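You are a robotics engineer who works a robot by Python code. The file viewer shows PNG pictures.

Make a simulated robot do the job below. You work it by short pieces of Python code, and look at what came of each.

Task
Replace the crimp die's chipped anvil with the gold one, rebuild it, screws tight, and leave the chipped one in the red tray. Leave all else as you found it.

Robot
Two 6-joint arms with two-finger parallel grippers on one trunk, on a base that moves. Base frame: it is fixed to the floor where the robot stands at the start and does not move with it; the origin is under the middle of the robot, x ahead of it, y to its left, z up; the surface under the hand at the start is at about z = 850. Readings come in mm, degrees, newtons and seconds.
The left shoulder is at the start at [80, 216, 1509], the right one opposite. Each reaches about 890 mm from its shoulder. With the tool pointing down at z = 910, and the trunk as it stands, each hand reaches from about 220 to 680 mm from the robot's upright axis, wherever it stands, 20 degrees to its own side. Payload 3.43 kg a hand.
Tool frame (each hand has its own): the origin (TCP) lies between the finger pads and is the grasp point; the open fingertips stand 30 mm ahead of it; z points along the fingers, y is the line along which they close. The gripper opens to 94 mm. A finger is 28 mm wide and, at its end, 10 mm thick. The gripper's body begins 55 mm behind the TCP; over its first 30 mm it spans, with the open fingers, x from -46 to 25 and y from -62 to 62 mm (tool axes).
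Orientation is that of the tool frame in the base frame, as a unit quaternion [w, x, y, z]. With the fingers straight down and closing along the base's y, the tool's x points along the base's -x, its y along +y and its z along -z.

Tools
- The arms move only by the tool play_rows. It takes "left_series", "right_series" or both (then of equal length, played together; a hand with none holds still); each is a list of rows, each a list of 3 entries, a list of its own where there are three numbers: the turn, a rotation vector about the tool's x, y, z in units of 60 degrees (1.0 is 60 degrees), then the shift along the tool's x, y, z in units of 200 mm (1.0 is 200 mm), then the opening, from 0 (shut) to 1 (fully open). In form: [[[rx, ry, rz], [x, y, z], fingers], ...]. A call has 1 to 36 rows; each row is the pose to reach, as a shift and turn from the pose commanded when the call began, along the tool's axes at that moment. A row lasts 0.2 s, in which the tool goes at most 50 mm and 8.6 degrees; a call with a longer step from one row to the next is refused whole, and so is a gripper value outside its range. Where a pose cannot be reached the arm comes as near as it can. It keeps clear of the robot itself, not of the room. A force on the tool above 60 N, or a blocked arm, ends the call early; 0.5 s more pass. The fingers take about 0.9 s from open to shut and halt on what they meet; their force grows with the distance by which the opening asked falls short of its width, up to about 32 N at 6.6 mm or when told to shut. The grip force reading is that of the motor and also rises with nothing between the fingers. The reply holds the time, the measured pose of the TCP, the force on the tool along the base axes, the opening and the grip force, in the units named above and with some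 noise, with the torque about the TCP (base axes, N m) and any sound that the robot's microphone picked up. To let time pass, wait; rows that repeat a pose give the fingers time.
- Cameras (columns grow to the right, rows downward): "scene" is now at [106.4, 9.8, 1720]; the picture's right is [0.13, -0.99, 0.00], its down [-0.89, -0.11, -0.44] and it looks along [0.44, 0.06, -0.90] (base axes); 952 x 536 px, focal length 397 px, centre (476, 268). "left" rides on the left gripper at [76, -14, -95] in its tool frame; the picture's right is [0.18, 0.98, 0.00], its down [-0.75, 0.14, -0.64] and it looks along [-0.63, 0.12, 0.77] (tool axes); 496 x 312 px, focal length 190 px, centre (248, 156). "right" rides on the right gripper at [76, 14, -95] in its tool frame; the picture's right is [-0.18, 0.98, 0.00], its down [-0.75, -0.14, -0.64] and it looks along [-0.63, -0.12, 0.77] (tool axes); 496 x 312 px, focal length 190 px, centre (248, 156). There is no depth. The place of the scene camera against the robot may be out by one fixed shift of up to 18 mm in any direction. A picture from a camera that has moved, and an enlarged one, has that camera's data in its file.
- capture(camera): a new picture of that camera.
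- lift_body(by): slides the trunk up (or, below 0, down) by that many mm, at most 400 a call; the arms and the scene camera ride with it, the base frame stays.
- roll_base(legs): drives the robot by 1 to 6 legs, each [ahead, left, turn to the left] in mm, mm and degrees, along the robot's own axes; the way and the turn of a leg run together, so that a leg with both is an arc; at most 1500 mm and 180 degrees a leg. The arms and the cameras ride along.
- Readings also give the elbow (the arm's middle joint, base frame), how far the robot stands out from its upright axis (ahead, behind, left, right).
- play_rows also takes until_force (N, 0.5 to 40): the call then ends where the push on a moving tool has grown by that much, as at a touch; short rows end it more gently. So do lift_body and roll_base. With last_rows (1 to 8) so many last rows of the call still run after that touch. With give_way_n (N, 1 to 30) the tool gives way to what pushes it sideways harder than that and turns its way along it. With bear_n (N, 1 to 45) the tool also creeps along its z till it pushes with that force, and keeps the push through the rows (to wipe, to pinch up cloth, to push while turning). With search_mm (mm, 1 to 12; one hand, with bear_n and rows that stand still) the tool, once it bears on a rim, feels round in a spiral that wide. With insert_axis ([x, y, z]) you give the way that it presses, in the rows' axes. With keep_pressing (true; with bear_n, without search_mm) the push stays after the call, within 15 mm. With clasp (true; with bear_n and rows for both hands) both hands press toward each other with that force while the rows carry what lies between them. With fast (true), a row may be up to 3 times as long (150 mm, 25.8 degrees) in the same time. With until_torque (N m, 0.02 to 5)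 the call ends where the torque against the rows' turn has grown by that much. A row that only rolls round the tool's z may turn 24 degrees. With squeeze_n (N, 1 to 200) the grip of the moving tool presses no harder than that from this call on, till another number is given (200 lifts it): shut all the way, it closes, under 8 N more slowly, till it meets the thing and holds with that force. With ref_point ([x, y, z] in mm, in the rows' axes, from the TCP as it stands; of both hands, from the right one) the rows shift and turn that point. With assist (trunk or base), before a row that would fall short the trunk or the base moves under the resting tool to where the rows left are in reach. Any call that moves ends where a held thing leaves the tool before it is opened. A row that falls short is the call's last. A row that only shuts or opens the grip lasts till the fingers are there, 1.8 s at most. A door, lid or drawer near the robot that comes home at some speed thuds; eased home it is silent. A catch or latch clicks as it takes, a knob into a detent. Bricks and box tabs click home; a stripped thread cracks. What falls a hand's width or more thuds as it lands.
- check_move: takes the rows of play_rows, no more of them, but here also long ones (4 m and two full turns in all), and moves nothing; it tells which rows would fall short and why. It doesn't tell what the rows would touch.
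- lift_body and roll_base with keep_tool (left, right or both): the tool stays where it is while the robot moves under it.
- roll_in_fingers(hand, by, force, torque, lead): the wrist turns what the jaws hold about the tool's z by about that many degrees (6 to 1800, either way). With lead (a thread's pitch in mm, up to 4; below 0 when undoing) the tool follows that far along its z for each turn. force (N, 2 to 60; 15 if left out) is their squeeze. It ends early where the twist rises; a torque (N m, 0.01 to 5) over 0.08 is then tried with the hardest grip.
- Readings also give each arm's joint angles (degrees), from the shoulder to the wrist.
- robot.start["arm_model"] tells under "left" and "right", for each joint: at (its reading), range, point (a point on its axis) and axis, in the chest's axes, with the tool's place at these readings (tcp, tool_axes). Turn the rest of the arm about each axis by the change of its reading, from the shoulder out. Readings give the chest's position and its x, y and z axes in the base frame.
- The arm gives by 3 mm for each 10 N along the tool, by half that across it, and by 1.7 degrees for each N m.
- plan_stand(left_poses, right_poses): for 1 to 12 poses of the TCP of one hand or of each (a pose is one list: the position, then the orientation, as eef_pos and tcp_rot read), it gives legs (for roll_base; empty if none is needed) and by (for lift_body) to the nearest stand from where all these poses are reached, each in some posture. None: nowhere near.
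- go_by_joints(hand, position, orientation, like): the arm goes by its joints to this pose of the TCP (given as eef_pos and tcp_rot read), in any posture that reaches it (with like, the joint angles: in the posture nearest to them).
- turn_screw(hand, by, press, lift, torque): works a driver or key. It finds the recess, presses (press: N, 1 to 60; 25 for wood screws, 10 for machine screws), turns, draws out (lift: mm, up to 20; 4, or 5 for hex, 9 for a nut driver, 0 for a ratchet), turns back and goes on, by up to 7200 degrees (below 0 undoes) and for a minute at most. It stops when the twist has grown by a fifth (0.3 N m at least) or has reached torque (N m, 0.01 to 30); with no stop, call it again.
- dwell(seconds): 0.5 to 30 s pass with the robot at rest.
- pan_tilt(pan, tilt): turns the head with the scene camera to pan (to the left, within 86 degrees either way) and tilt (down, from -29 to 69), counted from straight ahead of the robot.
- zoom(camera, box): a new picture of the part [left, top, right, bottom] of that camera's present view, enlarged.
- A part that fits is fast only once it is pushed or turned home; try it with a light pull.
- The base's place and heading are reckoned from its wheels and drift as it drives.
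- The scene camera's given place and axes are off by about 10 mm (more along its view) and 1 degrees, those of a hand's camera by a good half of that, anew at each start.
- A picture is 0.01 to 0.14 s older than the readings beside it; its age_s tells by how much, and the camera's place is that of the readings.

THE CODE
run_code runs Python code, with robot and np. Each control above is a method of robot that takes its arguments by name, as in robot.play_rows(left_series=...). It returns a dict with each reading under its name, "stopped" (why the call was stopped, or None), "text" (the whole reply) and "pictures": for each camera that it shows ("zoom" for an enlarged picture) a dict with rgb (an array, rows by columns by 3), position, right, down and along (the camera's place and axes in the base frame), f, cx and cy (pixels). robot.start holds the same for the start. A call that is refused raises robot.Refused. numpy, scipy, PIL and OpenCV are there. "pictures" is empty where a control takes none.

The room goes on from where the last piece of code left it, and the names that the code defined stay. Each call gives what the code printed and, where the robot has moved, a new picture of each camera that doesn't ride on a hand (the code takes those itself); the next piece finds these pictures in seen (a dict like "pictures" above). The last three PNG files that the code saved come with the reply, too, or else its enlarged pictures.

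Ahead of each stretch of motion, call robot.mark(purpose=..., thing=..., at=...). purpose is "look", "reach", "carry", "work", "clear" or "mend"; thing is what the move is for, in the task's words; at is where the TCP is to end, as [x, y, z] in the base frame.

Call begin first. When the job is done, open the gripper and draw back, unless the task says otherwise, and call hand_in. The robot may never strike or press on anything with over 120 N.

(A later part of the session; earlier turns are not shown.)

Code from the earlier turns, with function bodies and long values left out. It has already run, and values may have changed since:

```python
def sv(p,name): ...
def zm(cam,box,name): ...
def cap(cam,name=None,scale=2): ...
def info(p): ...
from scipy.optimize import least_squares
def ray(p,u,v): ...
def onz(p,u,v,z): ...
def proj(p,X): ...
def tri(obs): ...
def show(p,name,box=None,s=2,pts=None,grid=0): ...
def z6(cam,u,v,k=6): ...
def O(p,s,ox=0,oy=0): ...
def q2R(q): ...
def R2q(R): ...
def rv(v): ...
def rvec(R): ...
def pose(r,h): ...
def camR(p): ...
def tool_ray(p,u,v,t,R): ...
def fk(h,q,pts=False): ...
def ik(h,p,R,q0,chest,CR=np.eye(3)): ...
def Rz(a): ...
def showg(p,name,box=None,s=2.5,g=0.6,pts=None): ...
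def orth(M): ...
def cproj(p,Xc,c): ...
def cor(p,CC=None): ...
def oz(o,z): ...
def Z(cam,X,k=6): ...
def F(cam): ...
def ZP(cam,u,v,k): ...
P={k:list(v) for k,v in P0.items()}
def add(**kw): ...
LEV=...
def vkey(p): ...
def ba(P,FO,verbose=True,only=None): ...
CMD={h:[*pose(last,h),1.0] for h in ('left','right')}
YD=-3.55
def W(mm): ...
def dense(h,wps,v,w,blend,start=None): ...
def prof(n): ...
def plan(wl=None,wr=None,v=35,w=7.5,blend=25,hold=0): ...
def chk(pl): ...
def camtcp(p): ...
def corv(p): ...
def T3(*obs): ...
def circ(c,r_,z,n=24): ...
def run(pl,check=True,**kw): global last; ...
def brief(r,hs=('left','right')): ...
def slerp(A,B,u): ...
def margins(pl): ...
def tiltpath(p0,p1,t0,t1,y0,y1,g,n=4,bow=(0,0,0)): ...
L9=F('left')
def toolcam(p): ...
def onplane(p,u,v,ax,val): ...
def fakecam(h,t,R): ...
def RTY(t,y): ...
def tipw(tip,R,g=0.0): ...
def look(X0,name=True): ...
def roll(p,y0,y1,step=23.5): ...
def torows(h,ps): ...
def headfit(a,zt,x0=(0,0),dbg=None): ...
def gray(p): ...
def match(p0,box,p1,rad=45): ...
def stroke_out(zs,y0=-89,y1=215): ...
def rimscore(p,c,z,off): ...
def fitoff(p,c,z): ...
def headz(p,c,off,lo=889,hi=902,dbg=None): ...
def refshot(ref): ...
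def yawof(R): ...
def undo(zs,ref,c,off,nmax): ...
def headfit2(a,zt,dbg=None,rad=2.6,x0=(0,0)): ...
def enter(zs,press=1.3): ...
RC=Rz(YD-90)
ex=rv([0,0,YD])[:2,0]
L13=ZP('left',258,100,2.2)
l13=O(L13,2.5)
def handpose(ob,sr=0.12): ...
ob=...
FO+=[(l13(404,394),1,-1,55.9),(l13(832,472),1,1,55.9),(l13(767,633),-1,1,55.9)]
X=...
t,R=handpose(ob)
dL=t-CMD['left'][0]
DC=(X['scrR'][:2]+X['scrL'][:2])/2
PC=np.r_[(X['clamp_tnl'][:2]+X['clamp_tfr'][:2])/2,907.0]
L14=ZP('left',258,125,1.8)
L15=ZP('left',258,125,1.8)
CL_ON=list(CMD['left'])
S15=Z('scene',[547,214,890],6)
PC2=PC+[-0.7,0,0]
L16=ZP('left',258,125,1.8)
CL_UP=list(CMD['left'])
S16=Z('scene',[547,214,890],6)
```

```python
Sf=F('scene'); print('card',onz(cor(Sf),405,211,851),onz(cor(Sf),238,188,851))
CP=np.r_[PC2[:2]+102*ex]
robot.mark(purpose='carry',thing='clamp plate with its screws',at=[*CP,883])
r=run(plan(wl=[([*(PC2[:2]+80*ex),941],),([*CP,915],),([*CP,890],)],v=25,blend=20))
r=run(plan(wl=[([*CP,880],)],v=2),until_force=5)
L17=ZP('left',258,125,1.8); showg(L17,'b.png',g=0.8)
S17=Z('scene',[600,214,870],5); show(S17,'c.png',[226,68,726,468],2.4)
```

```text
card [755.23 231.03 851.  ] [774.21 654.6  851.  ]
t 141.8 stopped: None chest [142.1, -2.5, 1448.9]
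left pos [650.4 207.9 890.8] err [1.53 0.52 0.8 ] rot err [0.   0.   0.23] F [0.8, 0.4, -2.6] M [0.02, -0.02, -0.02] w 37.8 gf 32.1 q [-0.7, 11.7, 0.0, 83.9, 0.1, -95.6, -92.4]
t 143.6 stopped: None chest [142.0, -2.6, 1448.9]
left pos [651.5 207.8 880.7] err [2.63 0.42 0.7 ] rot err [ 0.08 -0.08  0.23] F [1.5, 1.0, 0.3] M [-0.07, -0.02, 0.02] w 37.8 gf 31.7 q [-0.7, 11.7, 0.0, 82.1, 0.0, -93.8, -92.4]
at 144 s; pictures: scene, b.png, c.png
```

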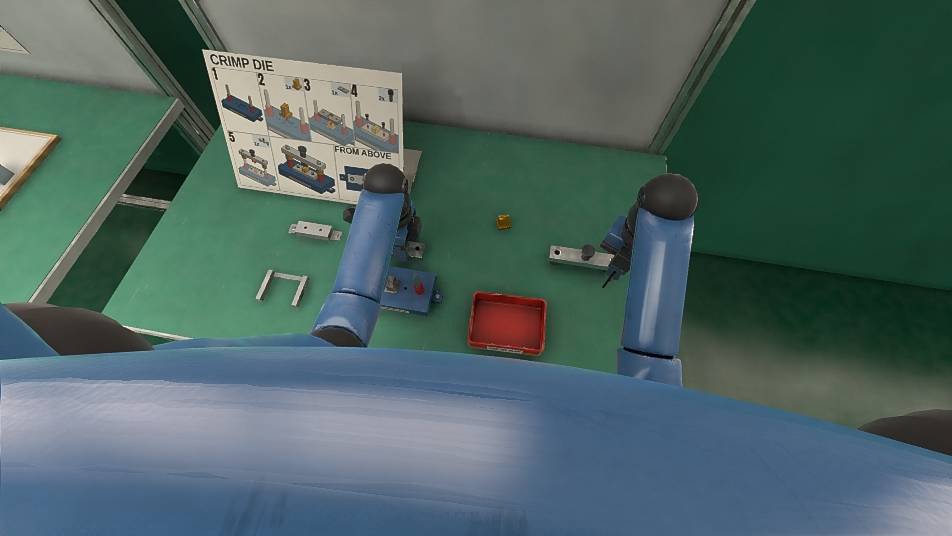

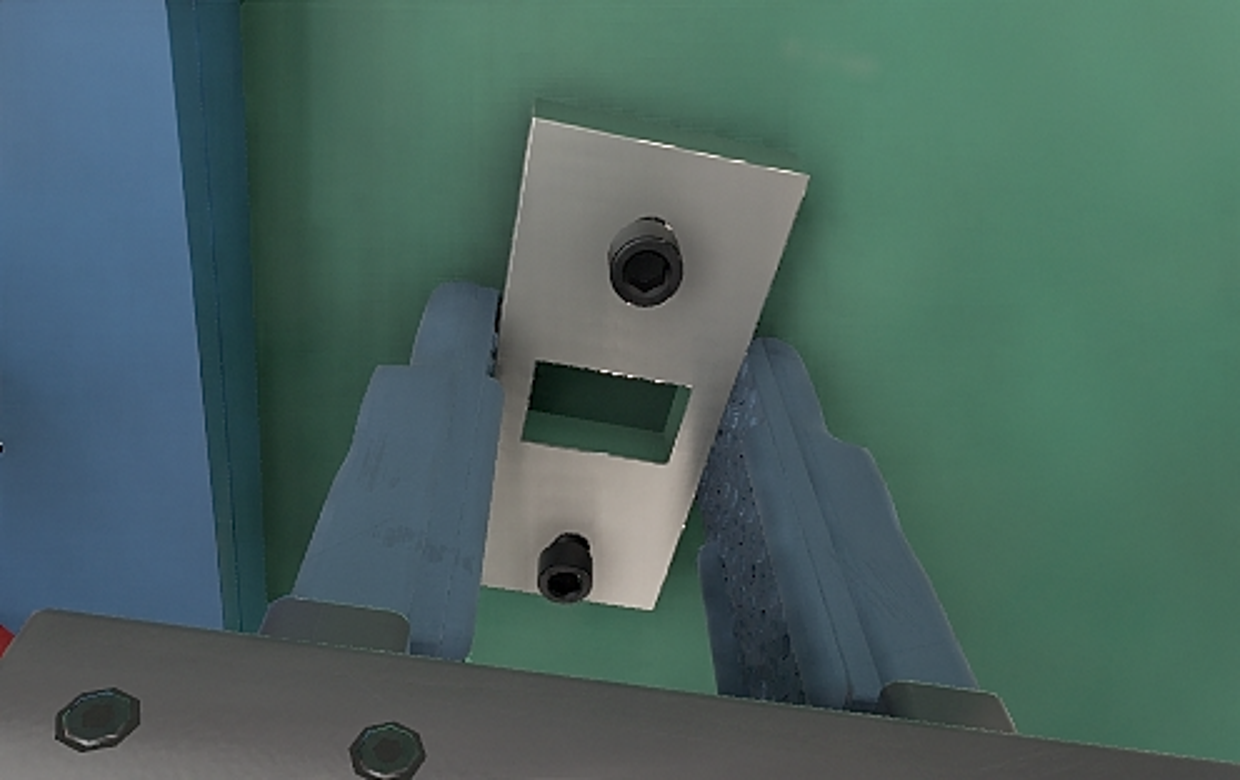

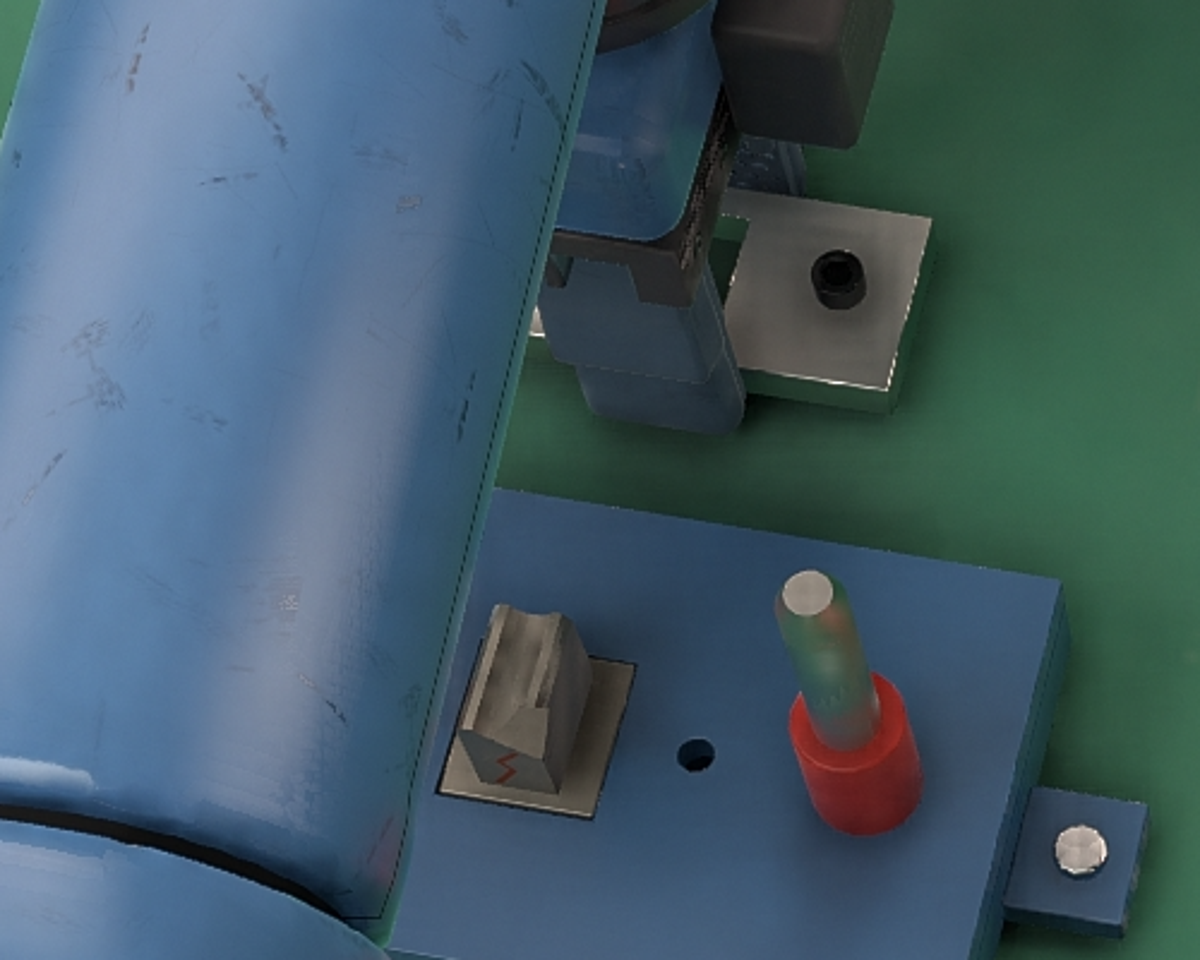

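```python
robot.mark(purpose='clear',thing='clamp plate',at=[*CP,915])
p=np.array([*CP,880.5]); r=run({'left':[[p,RC,W(52)]]}); CL_DOWN=list(CMD['left'])
L18=ZP('left',258,125,1.8)
RA=Rz(YD)
robot.mark(purpose='reach',thing='chipped anvil',at=[*DC,938])
pl=plan(wl=[([*CP,915],RC,W(52)),([*(DC+45*ex),944],Rz(YD-25),W(34)),([*DC,944],RA),([*DC,936],RA)],blend=20); margins(pl)
r=run(pl)
L19=ZP('left',258,100,2.0); showg(L19,'b.png',g=0.8,pts=[proj(cor(L19),X[k]) for k in ['pinL','pinR','base_tnl','base_tnr','base_tfr']])
t,R=camtcp(L19); print(t-CMD['left'][0],rvec(R@CMD['left'][1].T))
L19z=ZP('left',258,108,5); showg(L19z,'c.png',g=0.7)
```

```text
t 144.8 stopped: None chest [141.7, -2.7, 1448.9]
left pos [650.4 207.5 879.9] err [ 1.53  0.12 -0.6 ] rot err [ 0.08 -0.08  0.23] F [-0.5, -0.9, 0.2] M [-0.02, -0.02, 0.0] w 52.0 gf 0.1 q [-0.7, 11.7, 0.0, 82.1, 0.0, -93.7, -92.4]
left [20, 17, 14, 13, 12, 12, 11, 10, 9, 8, 8, 7, 7, 6, 6, 7, 8] [   0.   -4.    0.  111.    0. -107.   -4.]
t 148.6 stopped: None chest [142.2, -2.5, 1448.9]
left pos [549.1 213.2 936.5] err [ 1.74 -0.5   0.5 ] rot err [-0.   -0.11  0.11] F [0.0, -0.7, -0.4] M [0.01, -0.03, 0.0] w 34.0 gf 0.1 q [-0.1, -3.8, 0.0, 110.5, 0.0, -106.7, -3.2]
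[ 2.71 -0.76  0.33] [ 0.04 -0.09  0.1 ]
at 149 s; pictures: scene, b.png, c.png
```

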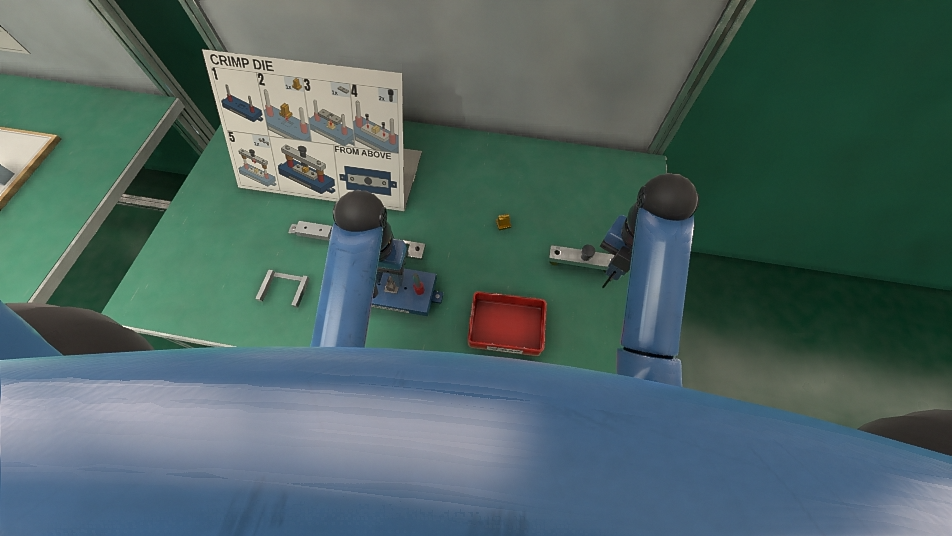

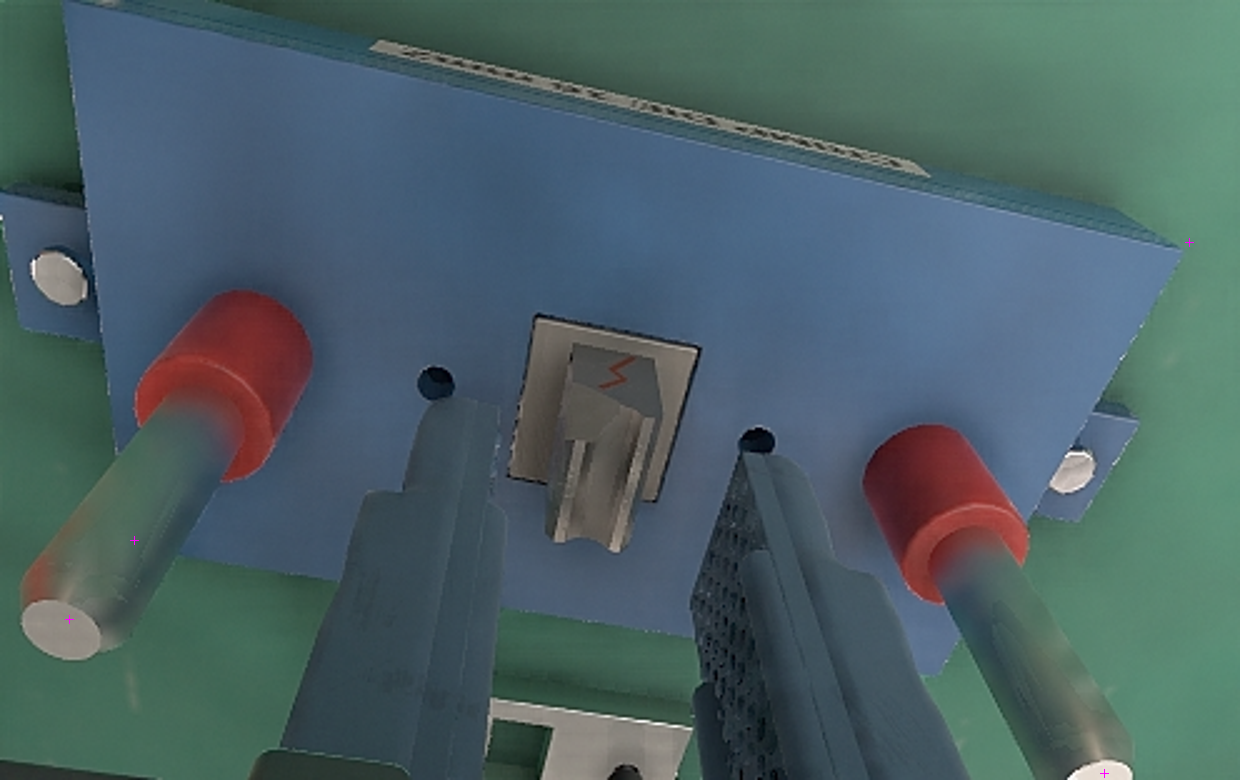

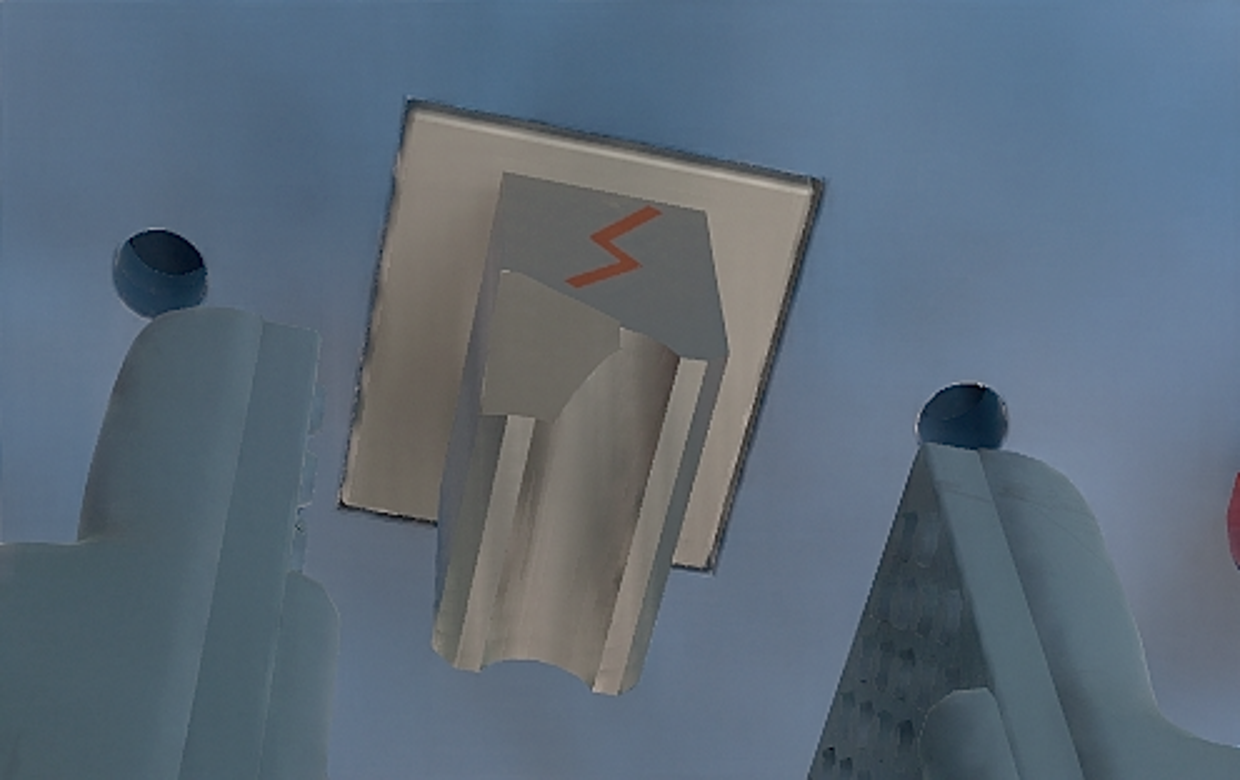

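```python
l19=O(L19,2.5); z19=O(L19z,2.5); s17=O(S17,2.4,226,68)
add(pinR=[l19(62,629),s17(807,592)],base_tnl=l19(1182,249),boltR=[l19(58,277),s17(1079,849)],boltL=l19(1073,472),base_tfr=s17(1061,579),
    pk_nr=[z19(406,95),s17(593,821)],pk_nl=[z19(828,178),s17(436,794)],pk_fr=[z19(336,510),s17(637,663)],pk_fl=[z19(715,574),s17(481,640)],
    holeR=[z19(160,273),s17(696,755)])
LEV[0]=['base_tnr','base_tnl','base_tfr','pk_nr','pk_nl','pk_fr','pk_fl','holeR']
C,X,V=ba(P,FO,verbose=False,only=LEV[0]+['scrR','scrL','pinR','pinL'])
ob=[(k,[o for o in P[k] if o[0] is L19 or o[0] is L19z][0]) for k in ('pinR','base_tnl','boltR','boltL','pk_nr','pk_nl','pk_fr','pk_fl','holeR')]
t,R=handpose(ob)
def tp(o,z): return onplane(toolcam(o[0]),o[1],o[2],2,z)
zt=t[2]-X['pk_nr'][2]
pk=np.array([tp(z19(*u),zt) for u in ((406,95),(828,178),(715,574),(336,510))]); print(pk,pk.mean(0))
fl=np.array([tp(z19(*u),zt+0.3) for u in ((413,107),(817,184),(709,568),(343,504))]); print(fl,fl.mean(0))
print('stem',tp(z19(503,172),zt+.3),tp(z19(706,212),zt+.3),'holes',tp(z19(160,273),zt),tp(z19(963,421),zt))
```

```text
cost 89.40702505539016 315
[[-5.08  4.34  0.54  0.18  0.09 -0.48  0.19  0.46  0.6   0.07  0.06  0.06]
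 [ 0.41 -2.08  8.72 -0.15 -0.31 -0.13  0.3   0.48  0.6   0.09  0.1   0.08]
 [ 3.64 22.03  3.73  0.25  0.47  0.39  1.44  1.7   1.29  0.11  0.1   0.07]]
[13.64 29.19  0.81 -0.85  1.42  0.14] [0.11 0.61 0.14 0.51 0.61 0.05]
base_tnr [497.86 131.79 875.37] [0.28 0.28 0.76]
pinR [544.04 153.79 953.65] [0.29 0.25 0.71]
scrR [545.65 184.69 891.41] [0.25 0.25 0.75]
scrL [549.32 242.48 891.45] [0.25 0.25 0.75]
pinL [551.2  273.4  953.69] [0.26 0.24 0.72]
base_tnl [508.38 300.66 875.42] [0.25 0.26 0.76]
base_tfr [587.42 126.56 875.51] [0.31 0.32 0.76]
pk_nr [531.67 200.17 875.45] [0.29 0.27 0.78]
pk_nl [533.41 228.9  875.44] [0.29 0.28 0.78]
pk_fr [562.62 198.36 875.48] [0.33 0.27 0.78]
pk_fl [564.13 227.17 875.46] [0.34 0.28 0.78]
holeR [546.08 184.62 875.47] [0.31 0.27 0.78]
worst [('lr_fi', 'left', 2.4), ('rr_no', 'scene', 2.3), ('g_s2', 'right', 2.3), ('keyshort', 'scene', 2.3), ('rr_ni', 'scene', 1.8)]
pnp [549.36 213.53 935.64] vs cmd [ 2.   -0.18 -0.36] vs reading [-0.7   0.58 -0.69] rot vs cmd [ 0.06 -0.04  0.11] res 0.8
[[ 16.89 -14.46  60.19]
 [ 16.91  14.36  60.19]
 [-13.94  14.46  60.19]
 [-14.16 -14.44  60.19]] [ 1.42 -0.02 60.19]
[[ 16.1  -13.87  60.49]
 [ 16.27  13.81  60.49]
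 [-13.69  13.95  60.49]
 [-13.73 -14.    60.49]] [ 1.24 -0.03 60.49]
stem [12.98 -7.17 60.49] [12.94  6.93 60.49] holes [  1.57 -29.13  60.19] [ 1.68 28.87 60.19]
at 149 s; pictures: none, as the robot has not moved
```

```python
dd=t-CMD['left'][0]
for c in (CL_ON,CL_UP,CL_DOWN): c[0]=c[0]+dd
dL=dL+dd
CMD['left'][0]=t
PK=np.mean([X[k] for k in ('pk_nr','pk_nl','pk_fr','pk_fl')],0); print(PK)
PA=np.r_[PK[:2],910.]
robot.mark(purpose='reach',thing='chipped anvil',at=PA.tolist())
pl=plan(wl=[(PA,RA,W(28))],v=20); pl['left']+=[[PA,RA,0.0]]
r=run(pl)
L20=ZP('left',258,128,3.5); showg(L20,'a.png',g=0.7)
robot.mark(purpose='carry',thing='chipped anvil',at=(PA+[0,0,20]).tolist())
r=run(plan(wl=[(PA+[0,0,20],)],v=5),until_force=12)
L21=ZP('left',258,128,3.5); showg(L21,'b.png',g=0.7)
Sf=F('scene'); S21=Z('scene',[497,-33,870],4); show(S21,'c.png',None,1.3)
```

```text
[547.96 213.65 875.46]
t 150.5 stopped: None chest [141.2, -1.2, 1449.0]
left pos [549.  211.7 909.5] err [ 1.04 -1.95 -0.5 ] rot err [0.23 0.11 0.23] F [-0.4, 3.8, 0.4] M [0.09, 0.02, -0.01] w 13.3 gf 31.9 q [-0.3, -4.5, 0.0, 106.7, -0.2, -102.3, -3.0]
t 152.2 stopped: None chest [142.0, -1.8, 1450.4]
left pos [547.8 212.  931. ] err [-0.16 -1.65  1.  ] rot err [ 0.    0.11 -0.12] F [0.0, -0.2, -1.4] M [-0.01, 0.0, -0.02] w 13.3 gf 31.8 q [-0.3, -4.0, 0.0, 109.9, -0.1, -106.0, -3.1]
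at 152 s; pictures: scene, a.png, b.png, c.png
```

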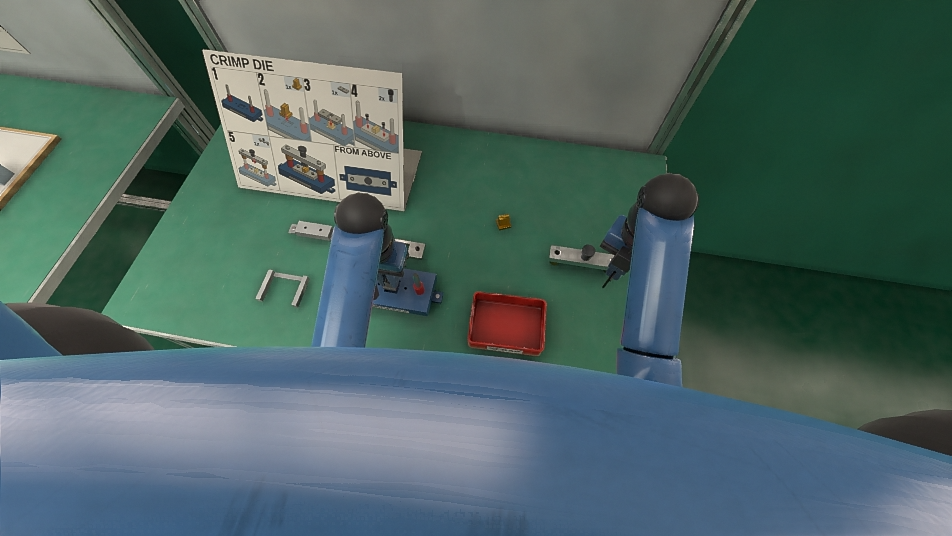

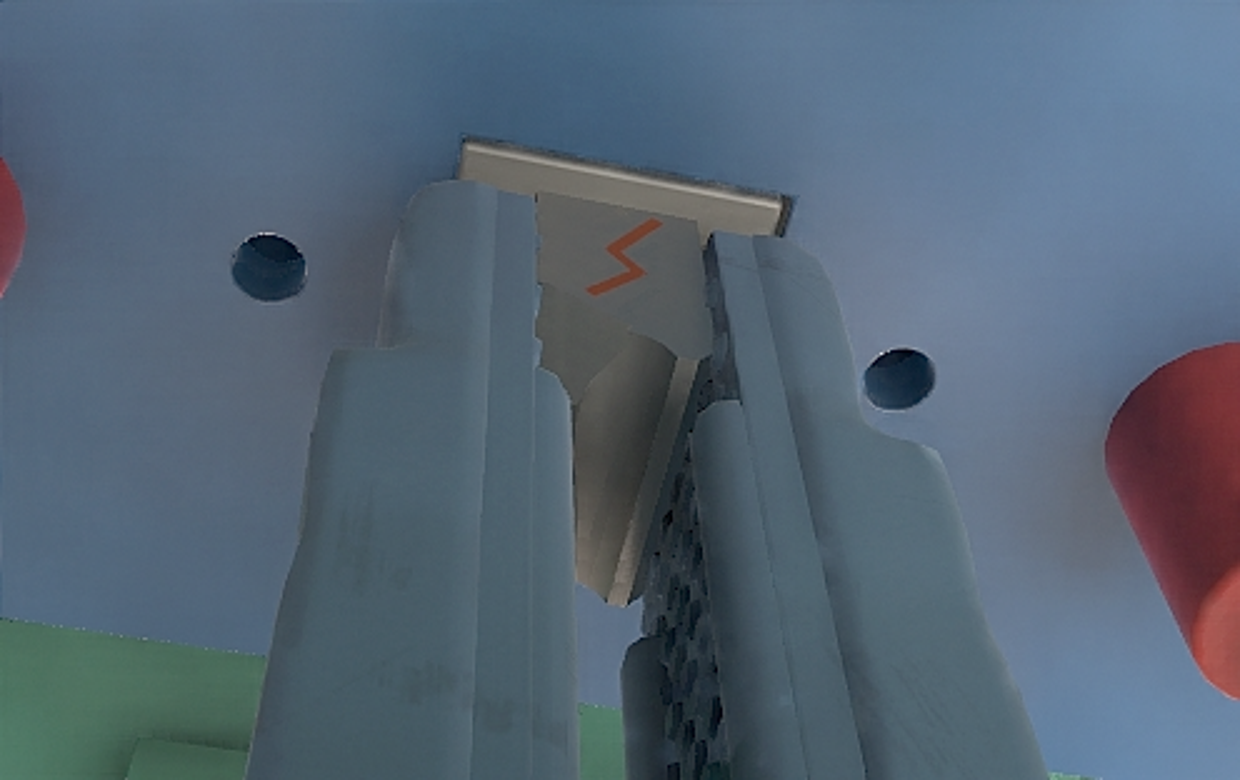

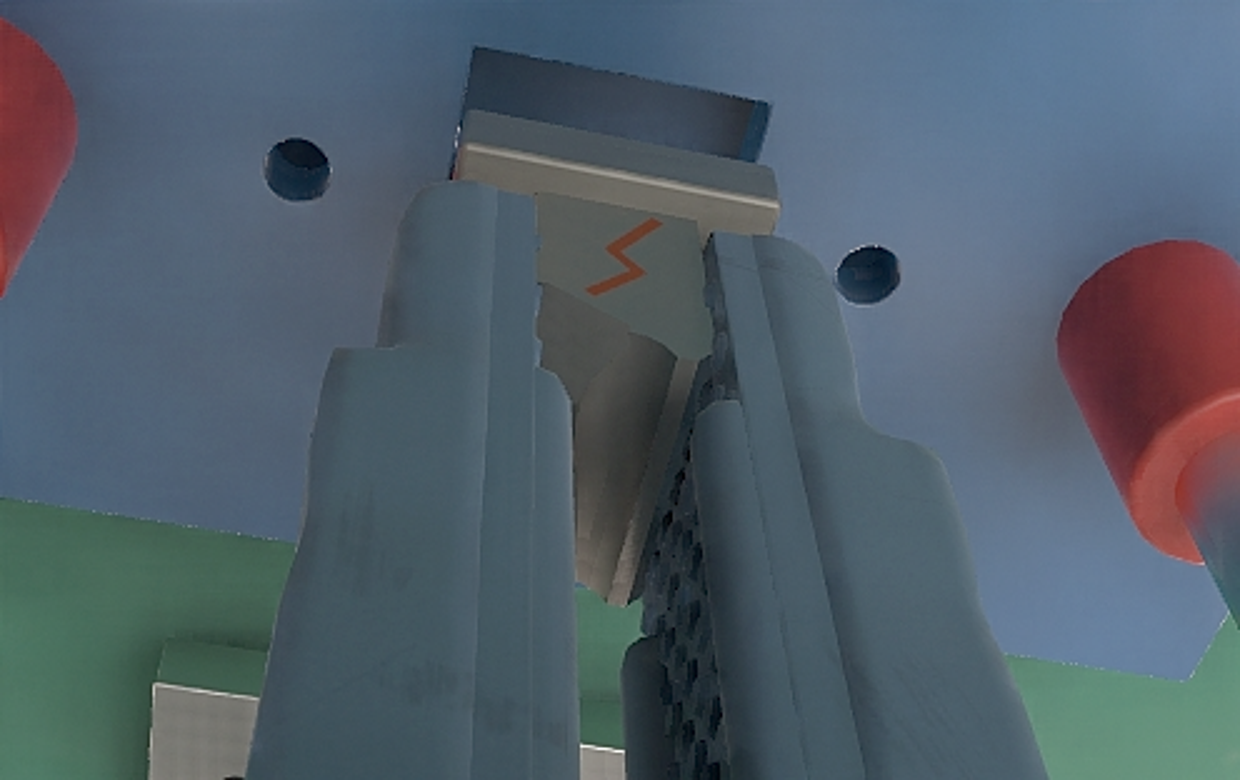

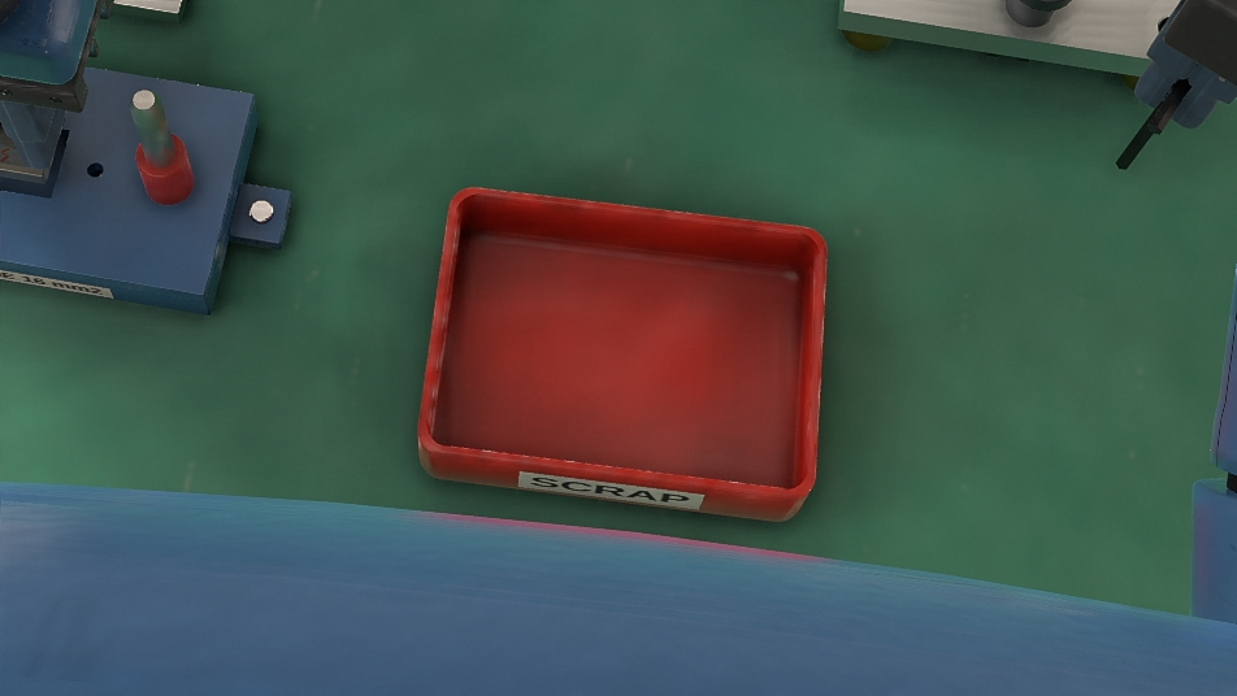

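```python
s21=O(S21,1.3); l9=O(L9,2.5)
rim=T3(s21(458,193),l9(772,387))[0]; print(rim)
tc_=np.mean([oz(s21(*u),rim[2]) for u in ((455,190),(826,232),(812,498),(420,448))],0); print(tc_)
TR=tc_[:2]+[0,10]; zc=max(950,rim[2]+42+16)
robot.mark(purpose='carry',thing='chipped anvil',at=[*TR,895])
pl=plan(wl=[([492,208,945],Rz(-10)),([492,110,zc],Rz(-22)),([*TR,zc],Rz(-35)),([*TR,904],)],blend=28); margins(pl)
print([np.round(p).tolist() for p,R,g in pl['left']])
r=run(pl)
r=run(plan(wl=[([*TR,888],)],v=2.5),until_force=4)
L22=F('left'); showg(L22,'b.png',g=0.7,s=2)
```

```text
[546.12  36.97 892.01]
[494.02 -35.06 892.01]
left [9, 8, 7, 7, 6, 6, 5, 5, 6, 7, 10, 13, 14] [ -41.    1.    0.   99.    0. -100.    6.]
[[543.0, 213.0, 931.0], [526.0, 211.0, 936.0], [503.0, 205.0, 942.0], [492.0, 182.0, 946.0], [492.0, 148.0, 948.0], [492.0, 114.0, 950.0], [492.0, 81.0, 950.0], [493.0, 47.0, 950.0], [493.0, 13.0, 950.0], [494.0, -17.0, 946.0], [494.0, -25.0, 926.0], [494.0, -25.0, 910.0], [494.0, -25.0, 904.0]]
t 155.2 stopped: None chest [142.0, -2.2, 1450.4]
left pos [494.6 -26.  904.2] err [ 0.58 -0.94  0.2 ] rot err [ 0.11 -0.03  0.09] F [-0.7, 0.5, -1.1] M [0.0, -0.02, 0.01] w 13.3 gf 31.8 q [-41.3, 1.1, 0.0, 99.5, -0.1, -100.7, 6.5]
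on line left [494.02 -25.06 897.09]
t 157.0 stopped: stopped in row 6 (left hand): the force on the tool changed by as much as was asked; the commanded pose now lies on the row's line, as far along as the tool got chest [142.1, -2.1, 1450.4]
left pos [495.4 -25.2 896.9] err [ 1.38 -0.14 -0.19] rot err [ 0.07 -0.14  0.09] F [0.0, 0.3, -2.2] M [-0.04, 0.03, -0.02] w 13.3 gf 31.7 q [-41.2, 1.1, 0.0, 98.3, -0.1, -99.5, 6.4]
at 157 s; pictures: scene, b.png
```

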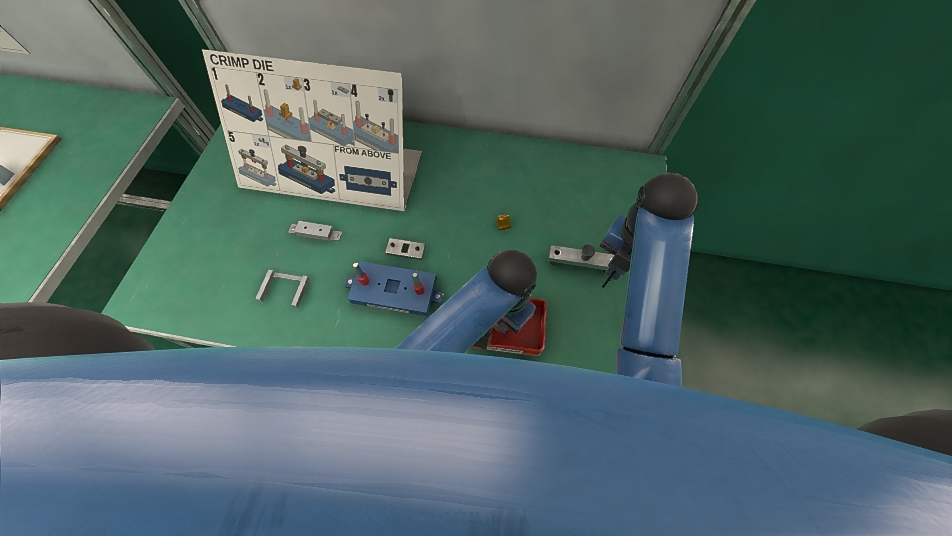

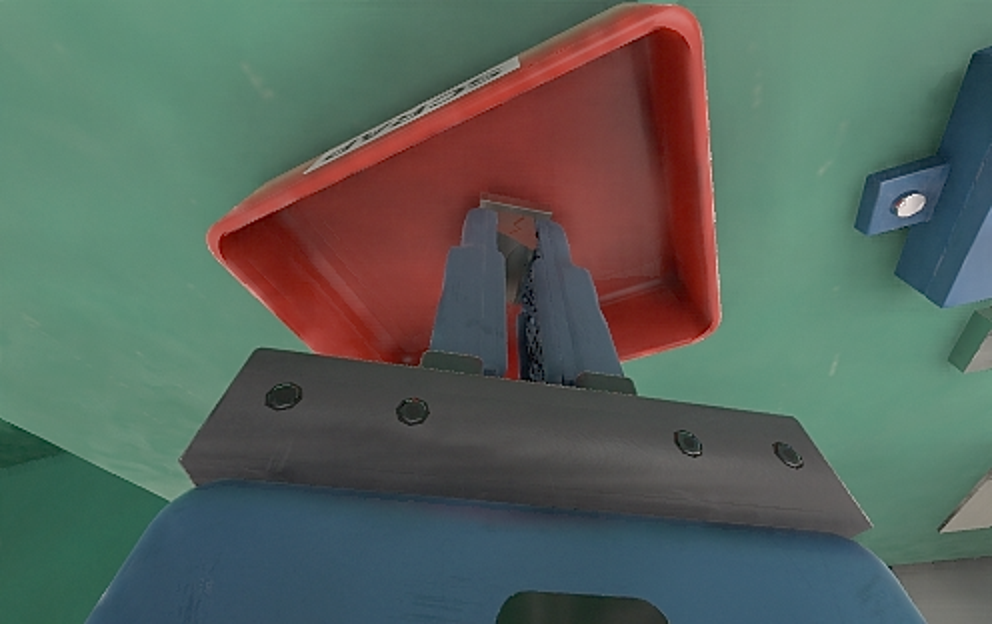

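```python
S22=Z('scene',[595,214,870],5); show(S22,'a.png',[226,68,726,468],2.4)
GC=(X['g_t0']+X['g_t2'])/2; d=X['g_t0']-X['g_t1']; YG=np.degrees(np.arctan2(d[1],d[0])); print(GC,YG)
robot.mark(purpose='clear',thing='chipped anvil',at=[*TR,945])
r=run({'left':[[CMD['left'][0]+[0,0,-0.6],CMD['left'][1],W(34)]]*1})
if r['left_grip_width']<28: r=run({'left':[[CMD['left'][0],CMD['left'][1],W(34)]]})
robot.mark(purpose='reach',thing='gold anvil',at=[GC[0],GC[1],922])
pl=plan(wl=[([*TR,948],),([GC[0],GC[1],948],Rz(YG)),([GC[0],GC[1],922],)],blend=22); margins(pl)
r=run(pl)
L23=ZP('left',258,108,4.5); showg(L23,'b.png',g=0.7,pts=[proj(cor(L23),X[k]) for k in X if k.startswith('g_')])
t,R=camtcp(L23); print(t-CMD['left'][0],rvec(R@CMD['left'][1].T))
```

```text
[745.33  -7.64 858.11] -68.29335406032291
t 157.7 stopped: None chest [141.8, -2.0, 1450.4]
left pos [494.7 -27.1 897. ] err [ 0.68 -2.04  0.51] rot err [ 0.07 -0.14  0.09] F [-0.8, 0.3, -0.7] M [0.01, 0.0, 0.04] w 34.2 gf 0.1 q [-41.3, 1.1, 0.0, 98.3, -0.1, -99.4, 6.5]
left [15, 12, 8, 7, 8, 9, 11, 14, 17, 20, 25, 28, 29] [-23.  39.   0.  47.   0. -85. -45.]
t 160.7 stopped: None chest [141.6, -1.9, 1450.4]
left pos [746.6  -5.6 921.9] err [ 1.27  2.04 -0.1 ] rot err [0.22 0.13 0.31] F [0.2, -0.3, 0.2] M [-0.01, 0.02, 0.0] w 34.2 gf 0.0 q [-22.6, 38.9, 0.0, 46.4, 0.0, -85.5, -45.2]
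[-0.81  1.61  0.41] [0.14 0.18 0.23]
at 161 s; pictures: scene, a.png, b.png
```

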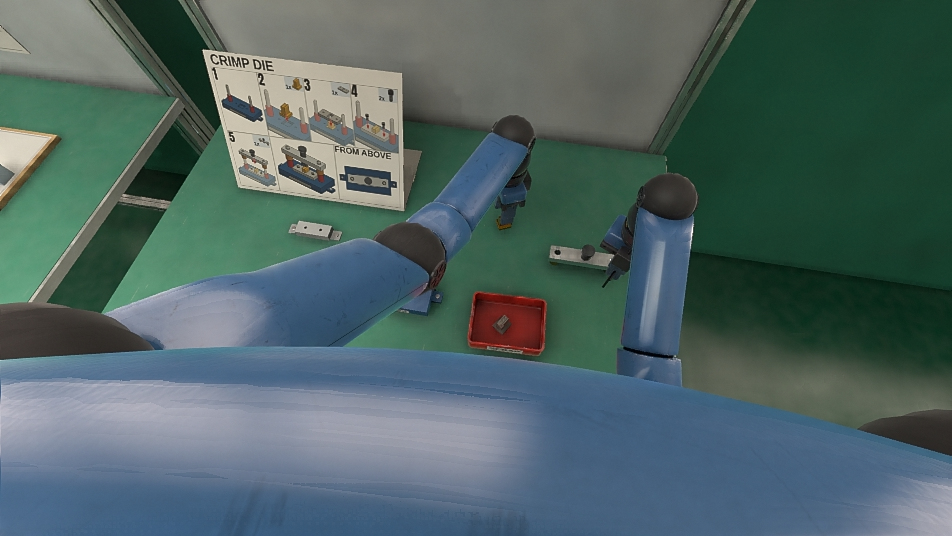

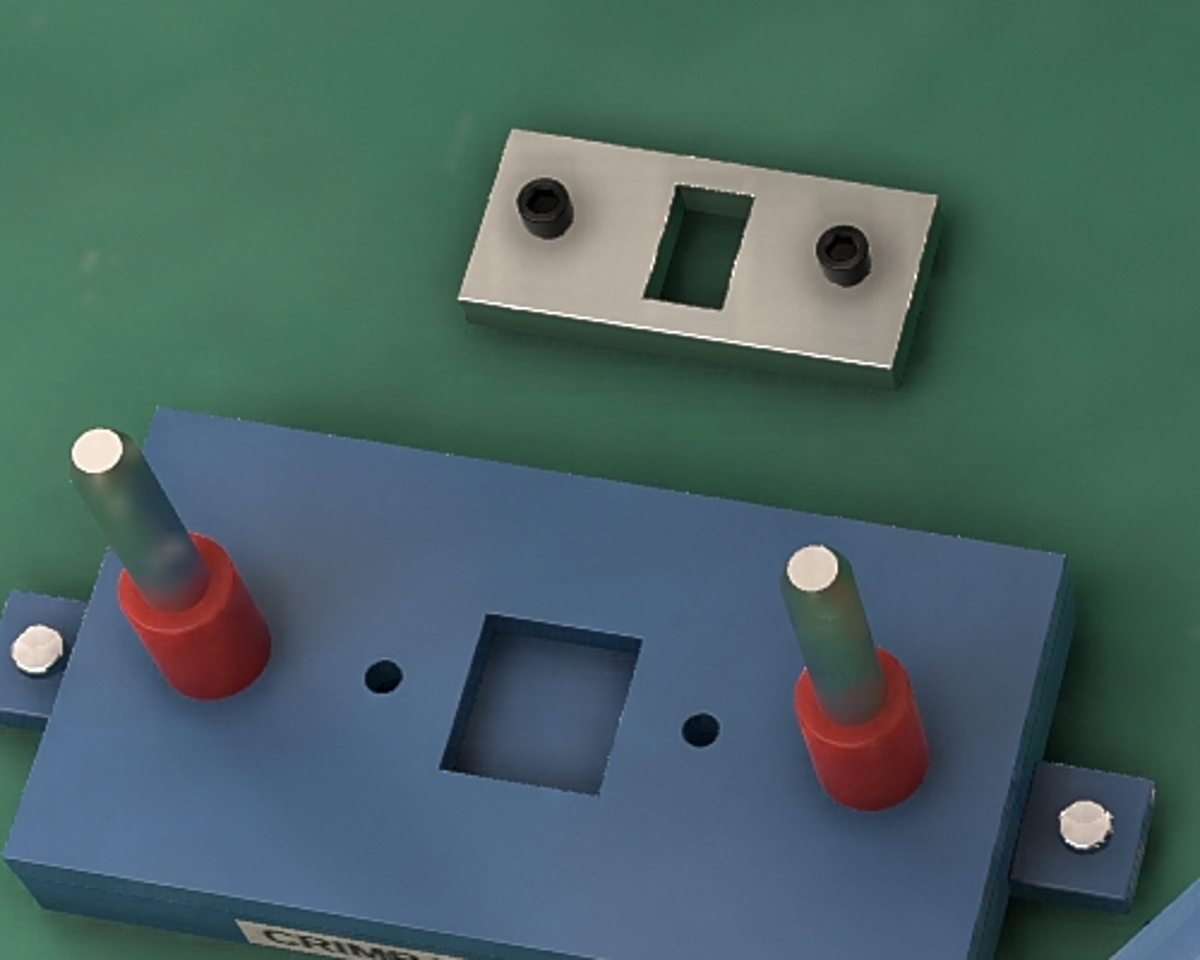

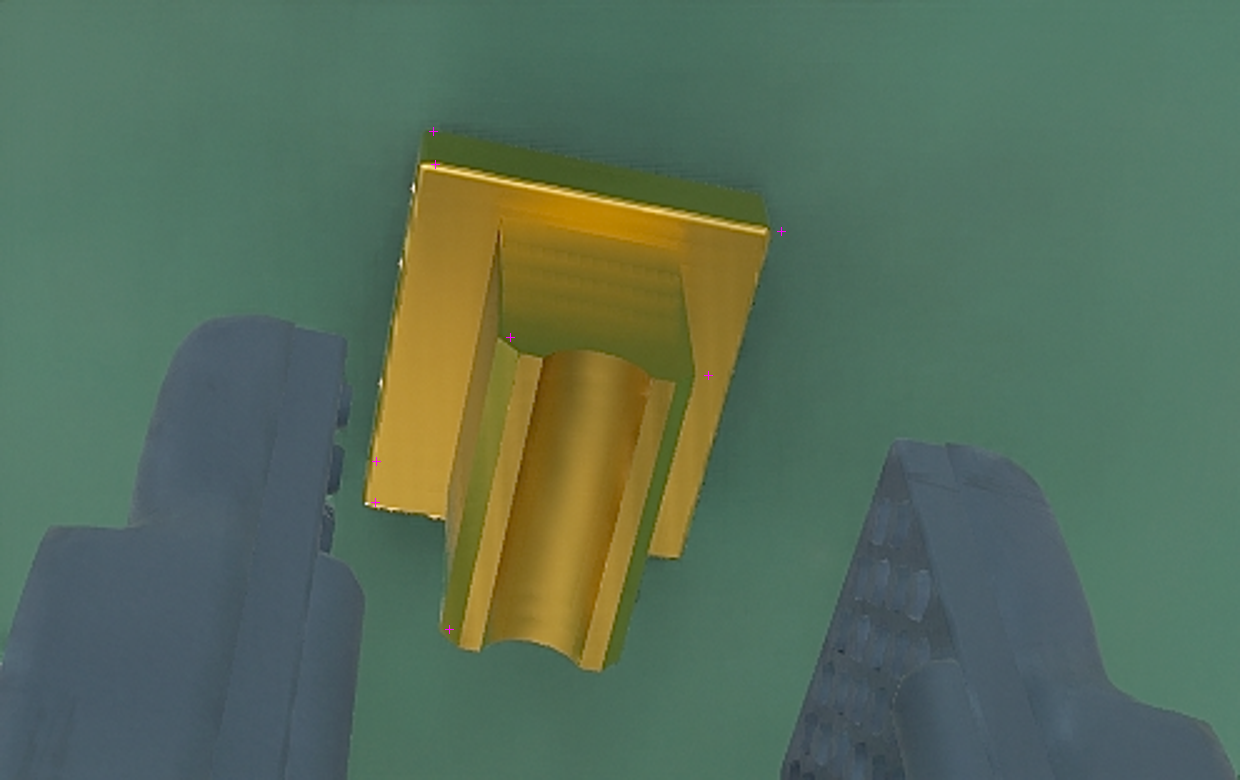

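```python
z23=O(L23,2.5); zt=922.3-858.1
fl=np.array([tp(z23(*u),zt) for u in ((420,164),(771,232),(681,560),(364,505))]); print(fl,fl.mean(0))
e1=(fl[0]-fl[3]+fl[1]-fl[2]); e2=(fl[1]-fl[0]+fl[2]-fl[3]); ang=np.degrees((np.arctan2(e1[1],e1[0])+np.arctan2(-e2[0],e2[1]))/2); print('angle about tool z',ang)
p,R,_=CMD['left']; PG=p+R@np.r_[fl.mean(0)[:2],zt-34.8]; RG=R@rv([0,0,ang]); print(PG)
robot.mark(purpose='reach',thing='gold anvil',at=PG.tolist())
pl=plan(wl=[(PG,RG,W(28))],v=20); pl['left']+=[[PG,RG,0.0]]
r=run(pl)
L24=ZP('left',258,128,3.5); showg(L24,'a.png',g=0.7)
assert 12<r['left_grip_width']<15
robot.mark(purpose='carry',thing='gold anvil',at=(PA+[0,0,14]).tolist())
pl=plan(wl=[(PG+[0,0,42],),([*(PK[:2]+75*ex+[0,-8]),940],Rz(-15)),([*PK[:2],940],RA),([*PK[:2],925],RA)],blend=28); margins(pl)
print([np.round(p).tolist() for p,R,g in pl['left']])
r=run(pl)
L25=ZP('left',258,128,3.5); showg(L25,'b.png',g=0.7)
t,R=camtcp(L25); print(t-CMD['left'][0],rvec(R@CMD['left'][1].T))
S25=Z('scene',[547,214,890],6); show(S25,'c.png',[276,148,676,388],3)
```

```text
[[ 12.47 -14.42  64.2 ]
 [ 12.51  13.18  64.2 ]
 [-16.96  13.35  64.2 ]
 [-17.02 -14.28  64.2 ]] [-2.25 -0.54 64.2 ]
angle about tool z -0.19841575409474693
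[745.66  -9.94 892.6 ]
t 161.9 stopped: None chest [141.7, -2.0, 1450.4]
left pos [746.9  -8.9 893.3] err [1.24 1.04 0.7 ] rot err [0.13 0.19 0.11] F [-0.8, -0.5, 1.7] M [0.01, 0.01, -0.01] w 13.6 gf 32.0 q [-22.9, 41.9, 0.0, 35.5, 0.0, -77.6, -45.0]
left [35, 31, 25, 21, 18, 15, 13, 11, 10, 9, 8, 7, 9, 10] [   0.   -4.    0.  109.    0. -104.   -4.]
[[746.0, -10.0, 898.0], [746.0, -10.0, 916.0], [740.0, -0.0, 933.0], [724.0, 28.0, 936.0], [706.0, 57.0, 936.0], [689.0, 87.0, 937.0], [672.0, 116.0, 938.0], [655.0, 146.0, 939.0], [638.0, 175.0, 939.0], [616.0, 198.0, 940.0], [584.0, 208.0, 940.0], [556.0, 212.0, 940.0], [548.0, 214.0, 931.0], [548.0, 214.0, 925.0]]
t 165.2 stopped: None chest [142.1, -1.8, 1450.4]
left pos [547.  212.8 925.6] err [-0.96 -0.85  0.6 ] rot err [0.12 0.11 0.11] F [-0.2, 0.4, -0.9] M [-0.01, 0.04, -0.01] w 13.3 gf 31.8 q [0.0, -4.3, 0.0, 109.3, -0.1, -105.1, -3.2]
[-1.12 -1.05  1.28] [0.07 0.1  0.18]
at 165 s; pictures: scene, a.png, b.png, c.png
```

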